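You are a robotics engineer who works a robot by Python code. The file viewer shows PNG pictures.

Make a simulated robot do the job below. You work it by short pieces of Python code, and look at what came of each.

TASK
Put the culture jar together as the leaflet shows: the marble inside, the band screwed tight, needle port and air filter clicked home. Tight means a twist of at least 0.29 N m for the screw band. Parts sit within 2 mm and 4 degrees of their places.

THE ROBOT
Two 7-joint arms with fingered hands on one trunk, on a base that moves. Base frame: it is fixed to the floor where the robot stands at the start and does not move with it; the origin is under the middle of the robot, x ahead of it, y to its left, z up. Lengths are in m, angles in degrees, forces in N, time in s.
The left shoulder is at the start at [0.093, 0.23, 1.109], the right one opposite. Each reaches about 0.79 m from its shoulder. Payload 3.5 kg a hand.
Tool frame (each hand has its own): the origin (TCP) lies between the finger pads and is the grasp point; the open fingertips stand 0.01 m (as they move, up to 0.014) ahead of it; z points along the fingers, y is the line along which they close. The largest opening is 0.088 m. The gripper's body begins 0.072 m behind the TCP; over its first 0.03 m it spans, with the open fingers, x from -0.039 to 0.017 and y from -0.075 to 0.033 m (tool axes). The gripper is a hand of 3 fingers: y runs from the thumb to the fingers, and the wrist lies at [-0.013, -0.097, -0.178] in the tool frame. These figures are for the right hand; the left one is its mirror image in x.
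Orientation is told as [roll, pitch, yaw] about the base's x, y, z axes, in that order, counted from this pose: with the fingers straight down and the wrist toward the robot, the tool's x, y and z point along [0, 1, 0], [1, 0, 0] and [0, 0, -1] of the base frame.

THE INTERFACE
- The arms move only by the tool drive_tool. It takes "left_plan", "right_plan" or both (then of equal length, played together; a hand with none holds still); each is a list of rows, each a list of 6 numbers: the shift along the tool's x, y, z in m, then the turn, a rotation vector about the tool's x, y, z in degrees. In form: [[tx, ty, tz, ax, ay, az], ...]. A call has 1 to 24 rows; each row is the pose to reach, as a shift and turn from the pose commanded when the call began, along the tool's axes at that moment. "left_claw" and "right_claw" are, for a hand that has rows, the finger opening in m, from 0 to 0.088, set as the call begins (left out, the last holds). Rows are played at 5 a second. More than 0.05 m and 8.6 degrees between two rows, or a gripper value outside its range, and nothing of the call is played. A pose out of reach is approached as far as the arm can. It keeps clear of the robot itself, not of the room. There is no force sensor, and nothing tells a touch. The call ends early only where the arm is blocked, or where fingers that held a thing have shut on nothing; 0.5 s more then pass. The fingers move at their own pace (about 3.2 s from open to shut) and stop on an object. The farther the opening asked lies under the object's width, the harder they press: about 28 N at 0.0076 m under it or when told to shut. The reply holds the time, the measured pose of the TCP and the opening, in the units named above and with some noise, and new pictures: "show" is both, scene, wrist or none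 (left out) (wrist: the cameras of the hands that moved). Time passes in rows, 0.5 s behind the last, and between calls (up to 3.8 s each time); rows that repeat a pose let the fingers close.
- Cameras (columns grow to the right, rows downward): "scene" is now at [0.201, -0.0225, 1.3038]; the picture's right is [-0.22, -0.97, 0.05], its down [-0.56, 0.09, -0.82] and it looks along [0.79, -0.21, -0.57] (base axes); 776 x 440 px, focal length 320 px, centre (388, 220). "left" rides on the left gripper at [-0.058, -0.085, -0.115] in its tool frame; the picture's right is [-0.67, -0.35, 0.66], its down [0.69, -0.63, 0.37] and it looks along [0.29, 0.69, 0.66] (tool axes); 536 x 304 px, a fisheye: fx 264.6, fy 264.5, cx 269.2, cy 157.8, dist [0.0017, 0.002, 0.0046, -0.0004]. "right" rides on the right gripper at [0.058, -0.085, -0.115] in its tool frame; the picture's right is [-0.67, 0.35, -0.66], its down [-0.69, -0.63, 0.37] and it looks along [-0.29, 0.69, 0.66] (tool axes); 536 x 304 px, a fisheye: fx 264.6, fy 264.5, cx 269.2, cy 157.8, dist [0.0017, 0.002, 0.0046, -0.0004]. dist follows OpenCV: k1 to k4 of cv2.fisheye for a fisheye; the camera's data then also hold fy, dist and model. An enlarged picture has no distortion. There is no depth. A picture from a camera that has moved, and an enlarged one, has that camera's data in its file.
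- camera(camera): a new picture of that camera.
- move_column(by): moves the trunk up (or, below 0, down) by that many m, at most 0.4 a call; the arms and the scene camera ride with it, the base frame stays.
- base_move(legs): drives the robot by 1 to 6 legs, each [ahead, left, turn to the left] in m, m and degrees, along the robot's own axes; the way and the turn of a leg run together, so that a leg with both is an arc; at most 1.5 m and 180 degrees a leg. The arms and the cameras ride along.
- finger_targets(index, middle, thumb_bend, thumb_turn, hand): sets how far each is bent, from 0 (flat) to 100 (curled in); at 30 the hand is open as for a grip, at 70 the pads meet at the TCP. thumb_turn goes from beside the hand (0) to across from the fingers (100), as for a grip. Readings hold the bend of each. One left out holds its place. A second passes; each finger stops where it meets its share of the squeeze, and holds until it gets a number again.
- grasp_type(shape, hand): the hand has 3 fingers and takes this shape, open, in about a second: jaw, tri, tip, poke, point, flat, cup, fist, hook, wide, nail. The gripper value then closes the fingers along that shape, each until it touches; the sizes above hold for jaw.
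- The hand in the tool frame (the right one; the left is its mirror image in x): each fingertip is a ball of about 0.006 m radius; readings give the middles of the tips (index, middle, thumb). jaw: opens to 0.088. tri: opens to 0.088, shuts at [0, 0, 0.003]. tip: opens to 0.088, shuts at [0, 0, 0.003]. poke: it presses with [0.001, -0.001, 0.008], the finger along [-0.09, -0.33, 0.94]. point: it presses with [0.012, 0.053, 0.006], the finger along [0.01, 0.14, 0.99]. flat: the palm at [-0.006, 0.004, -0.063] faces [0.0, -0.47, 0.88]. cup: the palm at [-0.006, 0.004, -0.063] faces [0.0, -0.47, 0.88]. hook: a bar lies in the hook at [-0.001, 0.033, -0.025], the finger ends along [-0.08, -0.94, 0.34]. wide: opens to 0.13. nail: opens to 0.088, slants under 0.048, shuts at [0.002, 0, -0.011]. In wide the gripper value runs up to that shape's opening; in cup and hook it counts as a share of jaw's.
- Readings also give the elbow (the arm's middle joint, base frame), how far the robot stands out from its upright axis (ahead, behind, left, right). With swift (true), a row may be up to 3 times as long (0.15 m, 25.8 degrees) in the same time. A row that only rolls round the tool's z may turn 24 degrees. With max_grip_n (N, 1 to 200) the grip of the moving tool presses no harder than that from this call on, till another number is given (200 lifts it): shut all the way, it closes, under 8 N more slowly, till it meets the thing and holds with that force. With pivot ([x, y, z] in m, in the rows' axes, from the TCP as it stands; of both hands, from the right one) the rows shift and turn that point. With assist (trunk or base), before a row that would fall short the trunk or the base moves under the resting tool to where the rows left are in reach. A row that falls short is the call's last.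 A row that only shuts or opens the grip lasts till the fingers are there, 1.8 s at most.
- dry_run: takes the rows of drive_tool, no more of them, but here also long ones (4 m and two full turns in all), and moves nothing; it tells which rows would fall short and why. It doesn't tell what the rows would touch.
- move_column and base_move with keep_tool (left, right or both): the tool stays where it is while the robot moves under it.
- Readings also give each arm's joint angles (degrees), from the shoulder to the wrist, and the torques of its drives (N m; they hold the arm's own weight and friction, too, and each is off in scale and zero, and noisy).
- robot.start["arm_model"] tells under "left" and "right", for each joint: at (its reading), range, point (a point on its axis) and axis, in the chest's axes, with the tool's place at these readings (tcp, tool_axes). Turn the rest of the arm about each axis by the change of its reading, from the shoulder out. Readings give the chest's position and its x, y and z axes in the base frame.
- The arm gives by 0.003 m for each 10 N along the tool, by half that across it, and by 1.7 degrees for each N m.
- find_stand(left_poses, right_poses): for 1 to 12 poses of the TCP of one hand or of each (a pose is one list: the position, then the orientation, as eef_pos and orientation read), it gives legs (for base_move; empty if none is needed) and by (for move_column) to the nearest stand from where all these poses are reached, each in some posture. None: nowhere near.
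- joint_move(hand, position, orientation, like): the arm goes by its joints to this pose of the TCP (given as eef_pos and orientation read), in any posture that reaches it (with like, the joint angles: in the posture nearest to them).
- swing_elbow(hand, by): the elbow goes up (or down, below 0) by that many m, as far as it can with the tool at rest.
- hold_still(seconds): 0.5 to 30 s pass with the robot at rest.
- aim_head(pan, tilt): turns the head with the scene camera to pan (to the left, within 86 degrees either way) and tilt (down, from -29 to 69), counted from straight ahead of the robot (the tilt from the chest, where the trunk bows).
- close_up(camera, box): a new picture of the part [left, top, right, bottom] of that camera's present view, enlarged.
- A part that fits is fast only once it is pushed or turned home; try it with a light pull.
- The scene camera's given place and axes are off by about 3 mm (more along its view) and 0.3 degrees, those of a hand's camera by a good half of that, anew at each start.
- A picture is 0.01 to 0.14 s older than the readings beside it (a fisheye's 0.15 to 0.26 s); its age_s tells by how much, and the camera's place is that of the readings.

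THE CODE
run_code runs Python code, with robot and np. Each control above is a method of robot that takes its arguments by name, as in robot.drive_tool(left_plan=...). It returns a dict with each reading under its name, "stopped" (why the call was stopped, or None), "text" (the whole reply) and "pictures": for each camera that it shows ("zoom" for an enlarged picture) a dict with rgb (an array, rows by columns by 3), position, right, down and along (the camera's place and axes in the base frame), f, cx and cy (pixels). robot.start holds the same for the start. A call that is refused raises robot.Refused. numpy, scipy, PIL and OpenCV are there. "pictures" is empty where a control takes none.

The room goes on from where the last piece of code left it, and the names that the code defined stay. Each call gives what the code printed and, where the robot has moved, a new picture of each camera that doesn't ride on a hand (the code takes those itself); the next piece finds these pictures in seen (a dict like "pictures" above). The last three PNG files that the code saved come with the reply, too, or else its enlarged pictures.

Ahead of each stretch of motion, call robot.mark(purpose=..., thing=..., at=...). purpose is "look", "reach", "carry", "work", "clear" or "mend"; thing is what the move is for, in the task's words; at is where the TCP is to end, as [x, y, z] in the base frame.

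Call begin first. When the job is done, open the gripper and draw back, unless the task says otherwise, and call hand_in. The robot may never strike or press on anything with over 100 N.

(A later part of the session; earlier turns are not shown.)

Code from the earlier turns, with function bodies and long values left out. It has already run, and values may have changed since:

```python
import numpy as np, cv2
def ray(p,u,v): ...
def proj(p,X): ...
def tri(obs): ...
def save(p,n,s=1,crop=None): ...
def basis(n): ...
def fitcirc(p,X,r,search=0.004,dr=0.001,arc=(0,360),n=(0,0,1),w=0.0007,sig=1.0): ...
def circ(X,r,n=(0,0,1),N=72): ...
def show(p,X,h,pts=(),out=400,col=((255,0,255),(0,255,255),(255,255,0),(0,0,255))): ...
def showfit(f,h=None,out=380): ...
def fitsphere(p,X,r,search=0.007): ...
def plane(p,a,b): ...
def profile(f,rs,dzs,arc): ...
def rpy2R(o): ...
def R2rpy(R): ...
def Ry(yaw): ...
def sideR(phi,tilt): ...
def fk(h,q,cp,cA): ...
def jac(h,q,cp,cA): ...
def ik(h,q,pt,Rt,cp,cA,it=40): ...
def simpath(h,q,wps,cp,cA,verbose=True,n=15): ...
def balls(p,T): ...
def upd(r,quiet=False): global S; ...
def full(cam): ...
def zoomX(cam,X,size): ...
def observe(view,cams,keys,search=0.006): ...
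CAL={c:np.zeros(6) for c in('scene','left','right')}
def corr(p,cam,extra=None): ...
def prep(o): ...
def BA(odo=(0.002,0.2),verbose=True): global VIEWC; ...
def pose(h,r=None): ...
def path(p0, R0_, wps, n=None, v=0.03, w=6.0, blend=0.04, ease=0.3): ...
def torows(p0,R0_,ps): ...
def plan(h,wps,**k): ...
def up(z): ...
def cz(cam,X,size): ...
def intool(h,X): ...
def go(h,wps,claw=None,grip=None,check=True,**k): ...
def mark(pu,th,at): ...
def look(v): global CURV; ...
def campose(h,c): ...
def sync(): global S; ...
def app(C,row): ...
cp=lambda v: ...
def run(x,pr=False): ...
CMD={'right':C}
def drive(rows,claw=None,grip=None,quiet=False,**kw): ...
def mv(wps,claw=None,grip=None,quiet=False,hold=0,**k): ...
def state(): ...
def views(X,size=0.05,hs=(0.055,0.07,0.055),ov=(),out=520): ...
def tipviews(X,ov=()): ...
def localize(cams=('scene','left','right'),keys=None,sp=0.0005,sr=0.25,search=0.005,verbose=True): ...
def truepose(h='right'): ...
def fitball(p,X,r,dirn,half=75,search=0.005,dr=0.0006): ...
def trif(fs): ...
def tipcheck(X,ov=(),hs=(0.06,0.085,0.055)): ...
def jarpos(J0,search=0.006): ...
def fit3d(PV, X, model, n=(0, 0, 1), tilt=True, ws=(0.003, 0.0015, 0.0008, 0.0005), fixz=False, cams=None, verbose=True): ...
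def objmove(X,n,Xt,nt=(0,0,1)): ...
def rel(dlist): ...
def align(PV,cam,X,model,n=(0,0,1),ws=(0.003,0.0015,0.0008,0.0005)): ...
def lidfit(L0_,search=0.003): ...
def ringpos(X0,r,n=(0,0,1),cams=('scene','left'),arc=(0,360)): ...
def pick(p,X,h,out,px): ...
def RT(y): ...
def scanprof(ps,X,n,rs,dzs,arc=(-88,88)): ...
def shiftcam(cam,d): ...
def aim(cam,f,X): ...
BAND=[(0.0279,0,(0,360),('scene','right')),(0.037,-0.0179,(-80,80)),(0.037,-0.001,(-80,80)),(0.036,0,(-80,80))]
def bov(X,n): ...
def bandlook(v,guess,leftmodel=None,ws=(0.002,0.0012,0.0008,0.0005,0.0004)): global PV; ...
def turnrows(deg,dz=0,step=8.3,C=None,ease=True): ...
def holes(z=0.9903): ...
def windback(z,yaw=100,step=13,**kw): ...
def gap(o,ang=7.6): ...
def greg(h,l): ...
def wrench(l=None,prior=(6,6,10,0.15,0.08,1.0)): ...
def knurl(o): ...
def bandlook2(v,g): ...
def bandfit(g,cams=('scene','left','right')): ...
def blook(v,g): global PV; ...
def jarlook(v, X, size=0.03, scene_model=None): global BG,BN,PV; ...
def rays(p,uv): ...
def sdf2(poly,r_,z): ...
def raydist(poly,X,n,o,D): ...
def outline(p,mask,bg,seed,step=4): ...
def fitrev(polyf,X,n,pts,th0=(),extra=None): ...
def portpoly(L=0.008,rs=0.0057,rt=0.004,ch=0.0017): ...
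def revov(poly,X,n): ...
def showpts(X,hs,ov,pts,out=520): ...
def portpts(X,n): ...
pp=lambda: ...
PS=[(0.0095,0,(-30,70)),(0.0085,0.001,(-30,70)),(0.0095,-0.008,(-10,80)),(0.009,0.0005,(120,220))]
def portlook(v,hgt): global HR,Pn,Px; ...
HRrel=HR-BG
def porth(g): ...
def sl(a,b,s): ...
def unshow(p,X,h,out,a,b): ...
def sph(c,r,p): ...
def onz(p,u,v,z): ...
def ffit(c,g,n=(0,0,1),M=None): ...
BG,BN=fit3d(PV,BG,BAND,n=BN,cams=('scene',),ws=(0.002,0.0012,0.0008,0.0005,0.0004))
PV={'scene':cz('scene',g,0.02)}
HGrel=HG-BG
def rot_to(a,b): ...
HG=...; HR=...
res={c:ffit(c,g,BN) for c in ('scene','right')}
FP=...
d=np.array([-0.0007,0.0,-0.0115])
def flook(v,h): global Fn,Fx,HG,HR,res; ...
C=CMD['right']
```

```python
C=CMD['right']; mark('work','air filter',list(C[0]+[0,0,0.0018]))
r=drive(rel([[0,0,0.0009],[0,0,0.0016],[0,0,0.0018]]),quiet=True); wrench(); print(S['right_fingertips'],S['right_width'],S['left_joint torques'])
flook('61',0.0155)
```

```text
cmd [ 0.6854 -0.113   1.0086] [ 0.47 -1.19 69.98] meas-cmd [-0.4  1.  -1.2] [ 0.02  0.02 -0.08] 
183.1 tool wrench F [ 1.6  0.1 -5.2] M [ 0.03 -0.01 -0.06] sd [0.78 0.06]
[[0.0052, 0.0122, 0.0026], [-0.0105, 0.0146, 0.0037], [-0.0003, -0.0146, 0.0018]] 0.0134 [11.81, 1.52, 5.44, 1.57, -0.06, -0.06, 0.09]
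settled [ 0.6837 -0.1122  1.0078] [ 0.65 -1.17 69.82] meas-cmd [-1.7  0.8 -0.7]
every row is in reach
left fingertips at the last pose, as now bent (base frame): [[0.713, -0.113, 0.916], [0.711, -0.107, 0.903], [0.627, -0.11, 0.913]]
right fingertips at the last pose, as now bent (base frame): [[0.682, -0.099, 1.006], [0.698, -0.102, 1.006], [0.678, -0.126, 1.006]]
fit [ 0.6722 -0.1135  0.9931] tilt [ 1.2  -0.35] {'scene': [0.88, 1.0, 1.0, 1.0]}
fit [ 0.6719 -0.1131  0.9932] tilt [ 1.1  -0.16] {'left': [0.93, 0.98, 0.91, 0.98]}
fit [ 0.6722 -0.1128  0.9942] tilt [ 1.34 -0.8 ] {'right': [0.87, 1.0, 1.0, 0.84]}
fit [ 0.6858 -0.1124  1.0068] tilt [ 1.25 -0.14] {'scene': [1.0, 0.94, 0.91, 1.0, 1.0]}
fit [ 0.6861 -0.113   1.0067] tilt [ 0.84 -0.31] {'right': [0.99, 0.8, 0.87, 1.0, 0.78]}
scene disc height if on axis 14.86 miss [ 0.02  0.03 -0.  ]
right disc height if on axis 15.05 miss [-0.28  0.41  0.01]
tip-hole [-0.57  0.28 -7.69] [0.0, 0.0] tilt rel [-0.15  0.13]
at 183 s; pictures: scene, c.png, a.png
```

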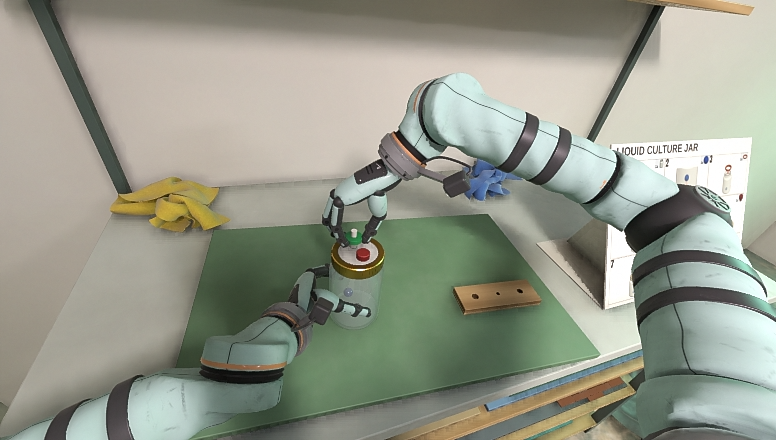

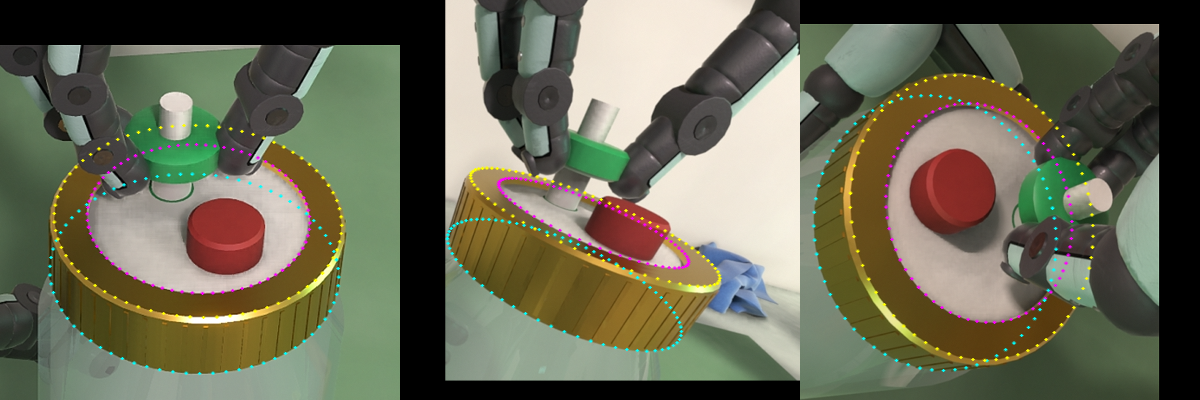

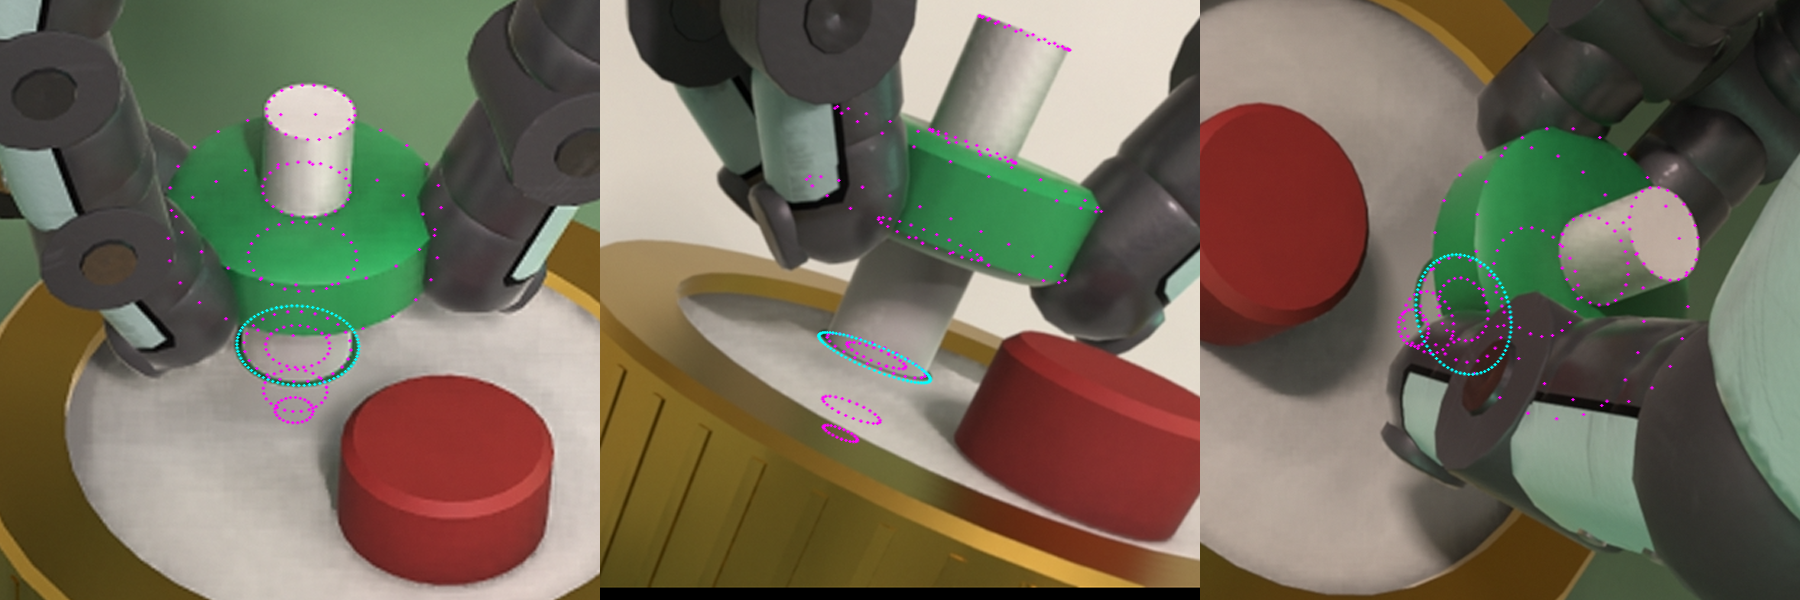

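```python
C=CMD['right']; mark('clear','air filter',[0.62,-0.25,1.08])
r=drive(rel([[0,0,-0.0015],[0,0,-0.002],[0,0,-0.002],[0,0,-0.002],[0,0,0.001],[0,0,0.008],[0,0,0.019],[0,0,0.032],[0,0,0.042],[0,0,0.048]]),claw=0.05,quiet=True); wrench(); print(S['right_width'])
jarlook('62',HG+0.008*BN,0.05); HG=BG+HGrel; HR=BG+HRrel
save(np.hstack([show(PV[c],HG+0.012*BN,0.05,[],600) for c in CAL]),'a.png')
print(robot.dry_run(left_plan=[[0,0,-0.04,0,0,0],[0,0,-0.08,0,0,0],[0,0,-0.13,0,0,0]])['text'])
pl=pose('left'); print(pl[0]+pl[1]@np.array([0,0,-0.13])); simpath('left',S['left_joint angles'],[('back',pl[0]+pl[1]@np.array([0,0,-0.13]),pl[1])],S['chest position'],S['chest axes'])
```

```text
cmd [ 0.6854 -0.113   1.0566] [ 0.47 -1.19 69.98] meas-cmd [-3.1  1.8  0.4] [-0.01 -0.07  0.02] 
185.5 tool wrench F [ 0.6 -0.2  0.1] M [-0.04 -0.01 -0.04] sd [0.76 0.06]
0.0497
settled [ 0.6825 -0.1119  1.0577] [ 0.57 -1.1  69.93] meas-cmd [-2.9  1.1  1.1]
every row is in reach
left fingertips at the last pose, as now bent (base frame): [[0.713, -0.113, 0.916], [0.711, -0.107, 0.903], [0.627, -0.109, 0.912]]
right fingertips at the last pose, as now bent (base frame): [[0.689, -0.081, 1.053], [0.703, -0.086, 1.054], [0.673, -0.142, 1.054]]
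fit [ 0.6715 -0.1126  0.993 ] tilt [ 0.85 -0.18] {'scene': [0.9, 1.0, 1.0, 1.0]}
fit [ 0.6714 -0.1124  0.993 ] tilt [ 0.93 -0.07] {'left': [0.92, 0.87, 0.96, 0.95]}
fit [ 0.671  -0.1126  0.9945] tilt [ 1.16 -0.87] {'right': [0.88, 0.96, 1.0, 0.94]}
every row is in reach
left fingertips at the last pose, as now bent (base frame): [[0.713, 0.003, 0.974], [0.712, 0.009, 0.961], [0.627, 0.007, 0.97]]
[0.6725 0.0115 0.972 ]
  back [ 74.  43. -60. 123.  40. -59. 145.] err 0.0002 elbow [0.55 0.46 1.  ] wrist [0.58 0.18 1.04]
at 185 s; pictures: scene, c.png, a.png
```

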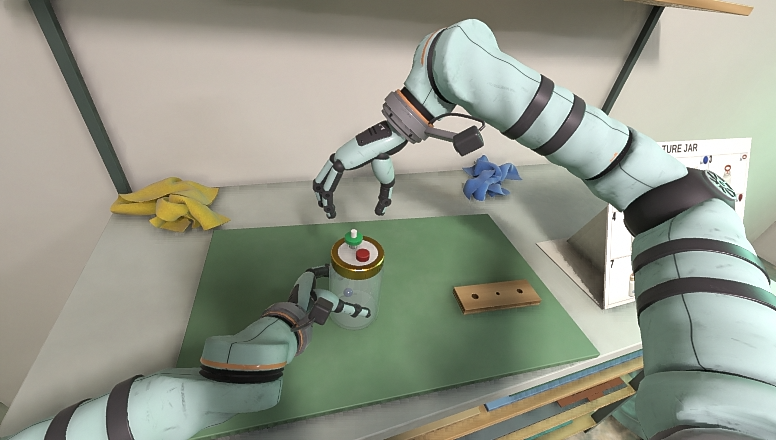

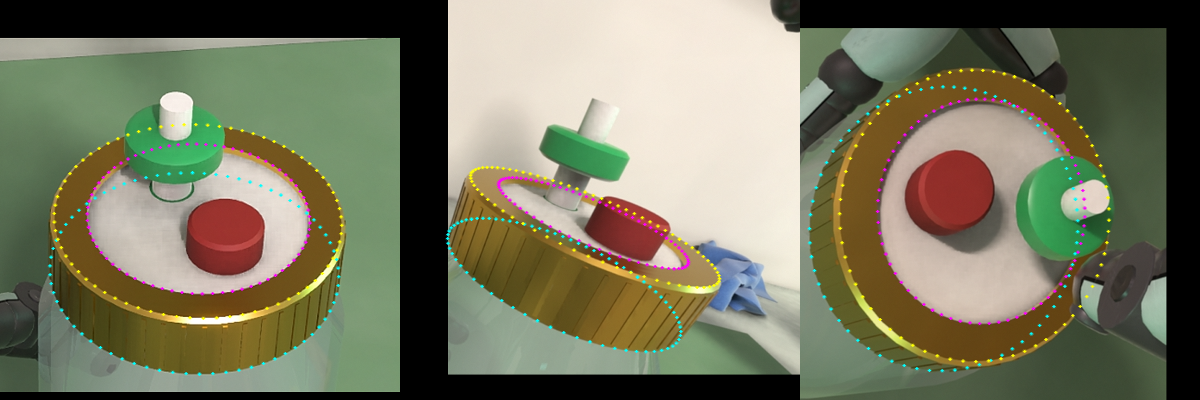

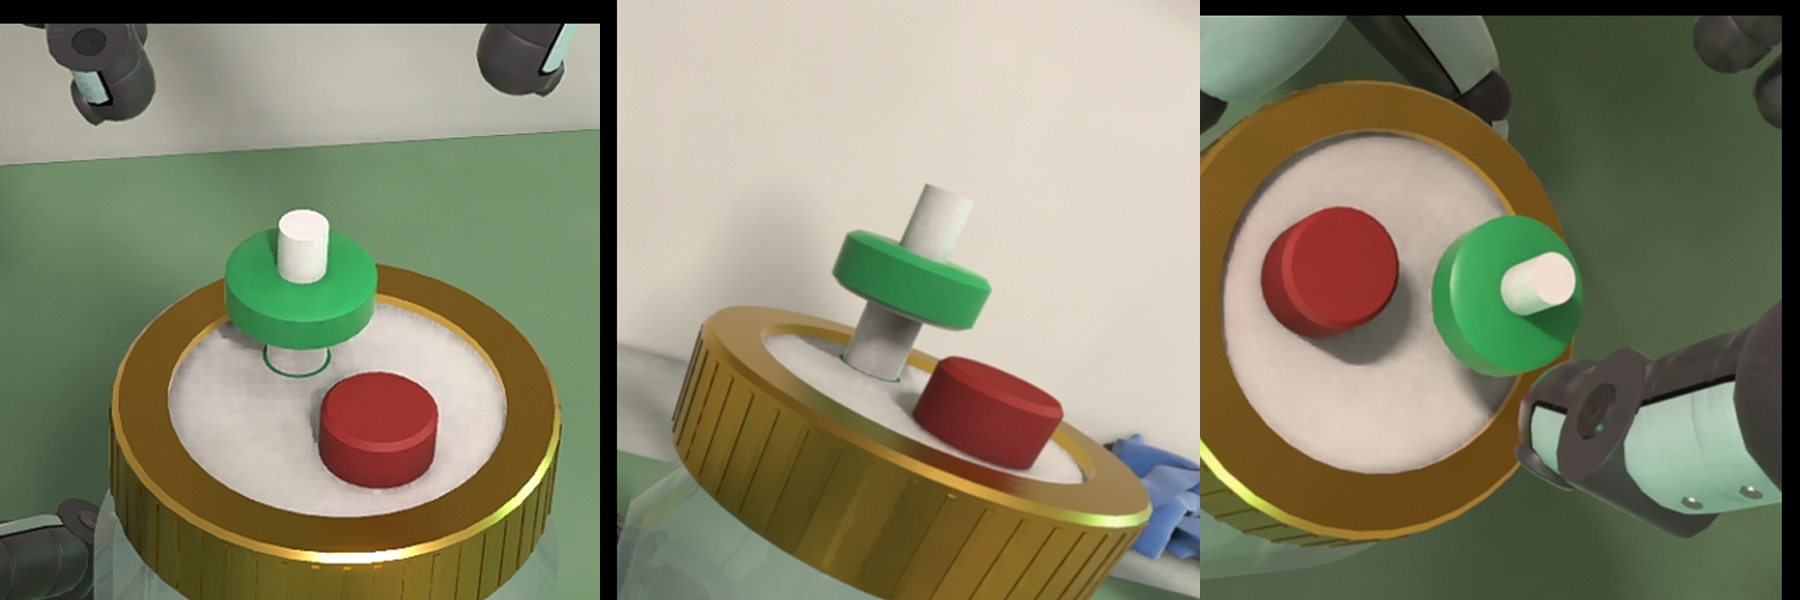

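```python
C=CMD['right']; N=15
ps=path(C[0],C[1],[(np.array([0.615,-0.25,1.085]),Ry(50))],n=11); rr=torows(*C,ps); rr+=[rr[-1]]*(N-len(rr))
zs=[0,0,0,0,0,0.002,0.008,0.018,0.033,0.053,0.075,0.096,0.113,0.125,0.13]
lr=[[0,0,-z,0,0,0] for z in zs]
d=robot.dry_run(left_plan=lr,right_plan=rr); print(d['text'])
if 'every row is in reach' in d['text']:
    mark('clear','culture jar',[0.6725,0.0115,0.972])
    r=drive(rr,claw=0.07,quiet=True,left_plan=lr,left_claw=0.12); print(S['left_width'],S['left_eef_pos'],r['stopped'])
    look('63')
    PV={'scene':cz('scene',BG,0.05)}; BG,BN=fit3d(PV,BG,BAND,n=BN,cams=('scene',),ws=(0.003,0.002,0.0012,0.0008,0.0005,0.0004))
    Xj=BG-up(0.05); ims=[]
    for c in CAL:
        p=cz(c,Xj,0.1)
        if p is not None: ims.append(show(p,Xj,0.1,[],600))
    save(np.hstack(ims),'a.png')
```

```text
every row is in reach
left fingertips at the last pose, as now bent (base frame): [[0.713, 0.003, 0.974], [0.712, 0.009, 0.961], [0.627, 0.007, 0.97]]
right fingertips at the last pose, as now bent (base frame): [[0.629, -0.222, 1.081], [0.64, -0.231, 1.082], [0.593, -0.273, 1.083]]
  cmd [ 0.615 -0.25   1.085] [ 0.  0. 50.] meas-cmd [-1.2  3.  -0.3] [0.14 0.01 0.2 ] 
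0.1208 [0.6725, 0.0097, 0.9721] None
fit [ 0.6694 -0.1119  0.9927] tilt [-0.04 -0.  ] {'scene': [0.89, 1.0, 1.0, 1.0]}
at 189 s; pictures: scene, a.png
```

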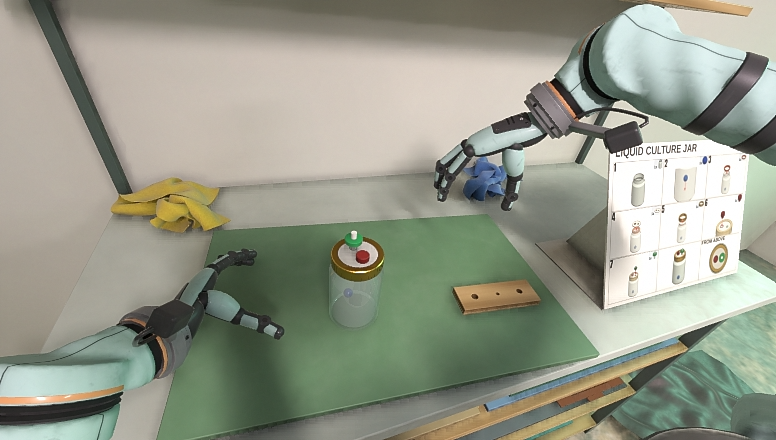

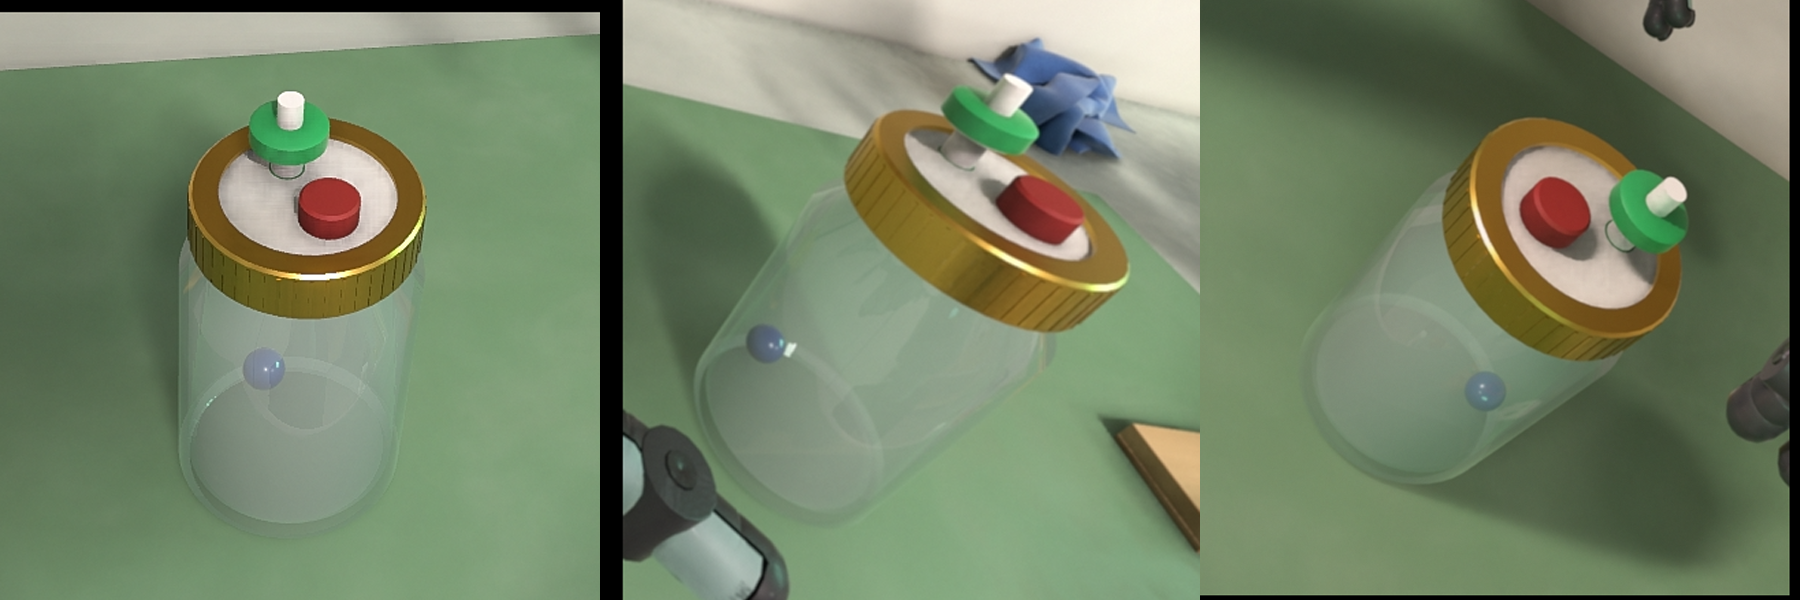

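```python
g=BG+up(0.01); PV={'scene':cz('scene',g,0.04)}
Xf_,nf_=ffit('scene',BG+HGrel+up(0.015)); Xp_,np_=fit3d(PV,BG+HRrel+up(0.008),PS,cams=('scene',),ws=(0.001,0.0006,0.0004))
print('filter disc - lid',((Xf_-BG-HGrel)*1e3).round(1),'port head - lid',((Xp_-BG-HRrel)*1e3).round(1))
z=robot.close_up(camera='scene',box=[560,135,776,315])['pictures']['zoom']; save(z['rgb'],'b.png')
```

```text
fit [ 0.6827 -0.1107  1.0069] tilt [-0.2   0.08] {'scene': [0.99, 1.0, 1.0, 1.0, 0.78]}
fit [ 0.6575 -0.1127  0.9992] tilt [0.25 0.05] {'scene': [0.97, 1.0, 1.0, 1.0]}
filter disc - lid [-1.1  0.6 16.4] port head - lid [-0.1  0.2  8.3]
at 189 s; pictures: b.png
```

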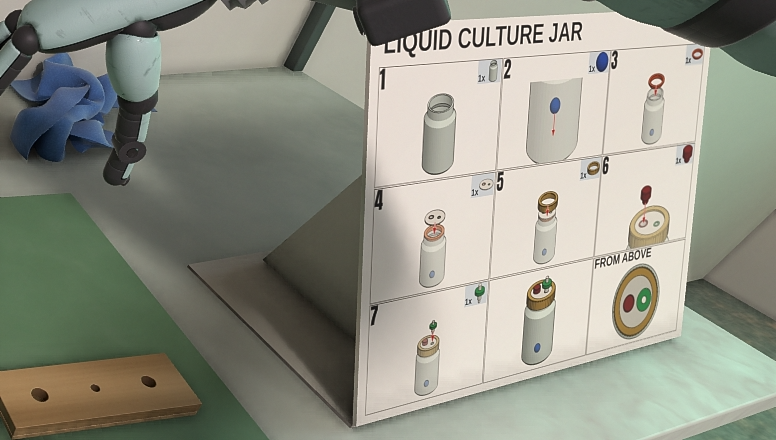

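Request:
hand_in()

```text
Handed in.
```

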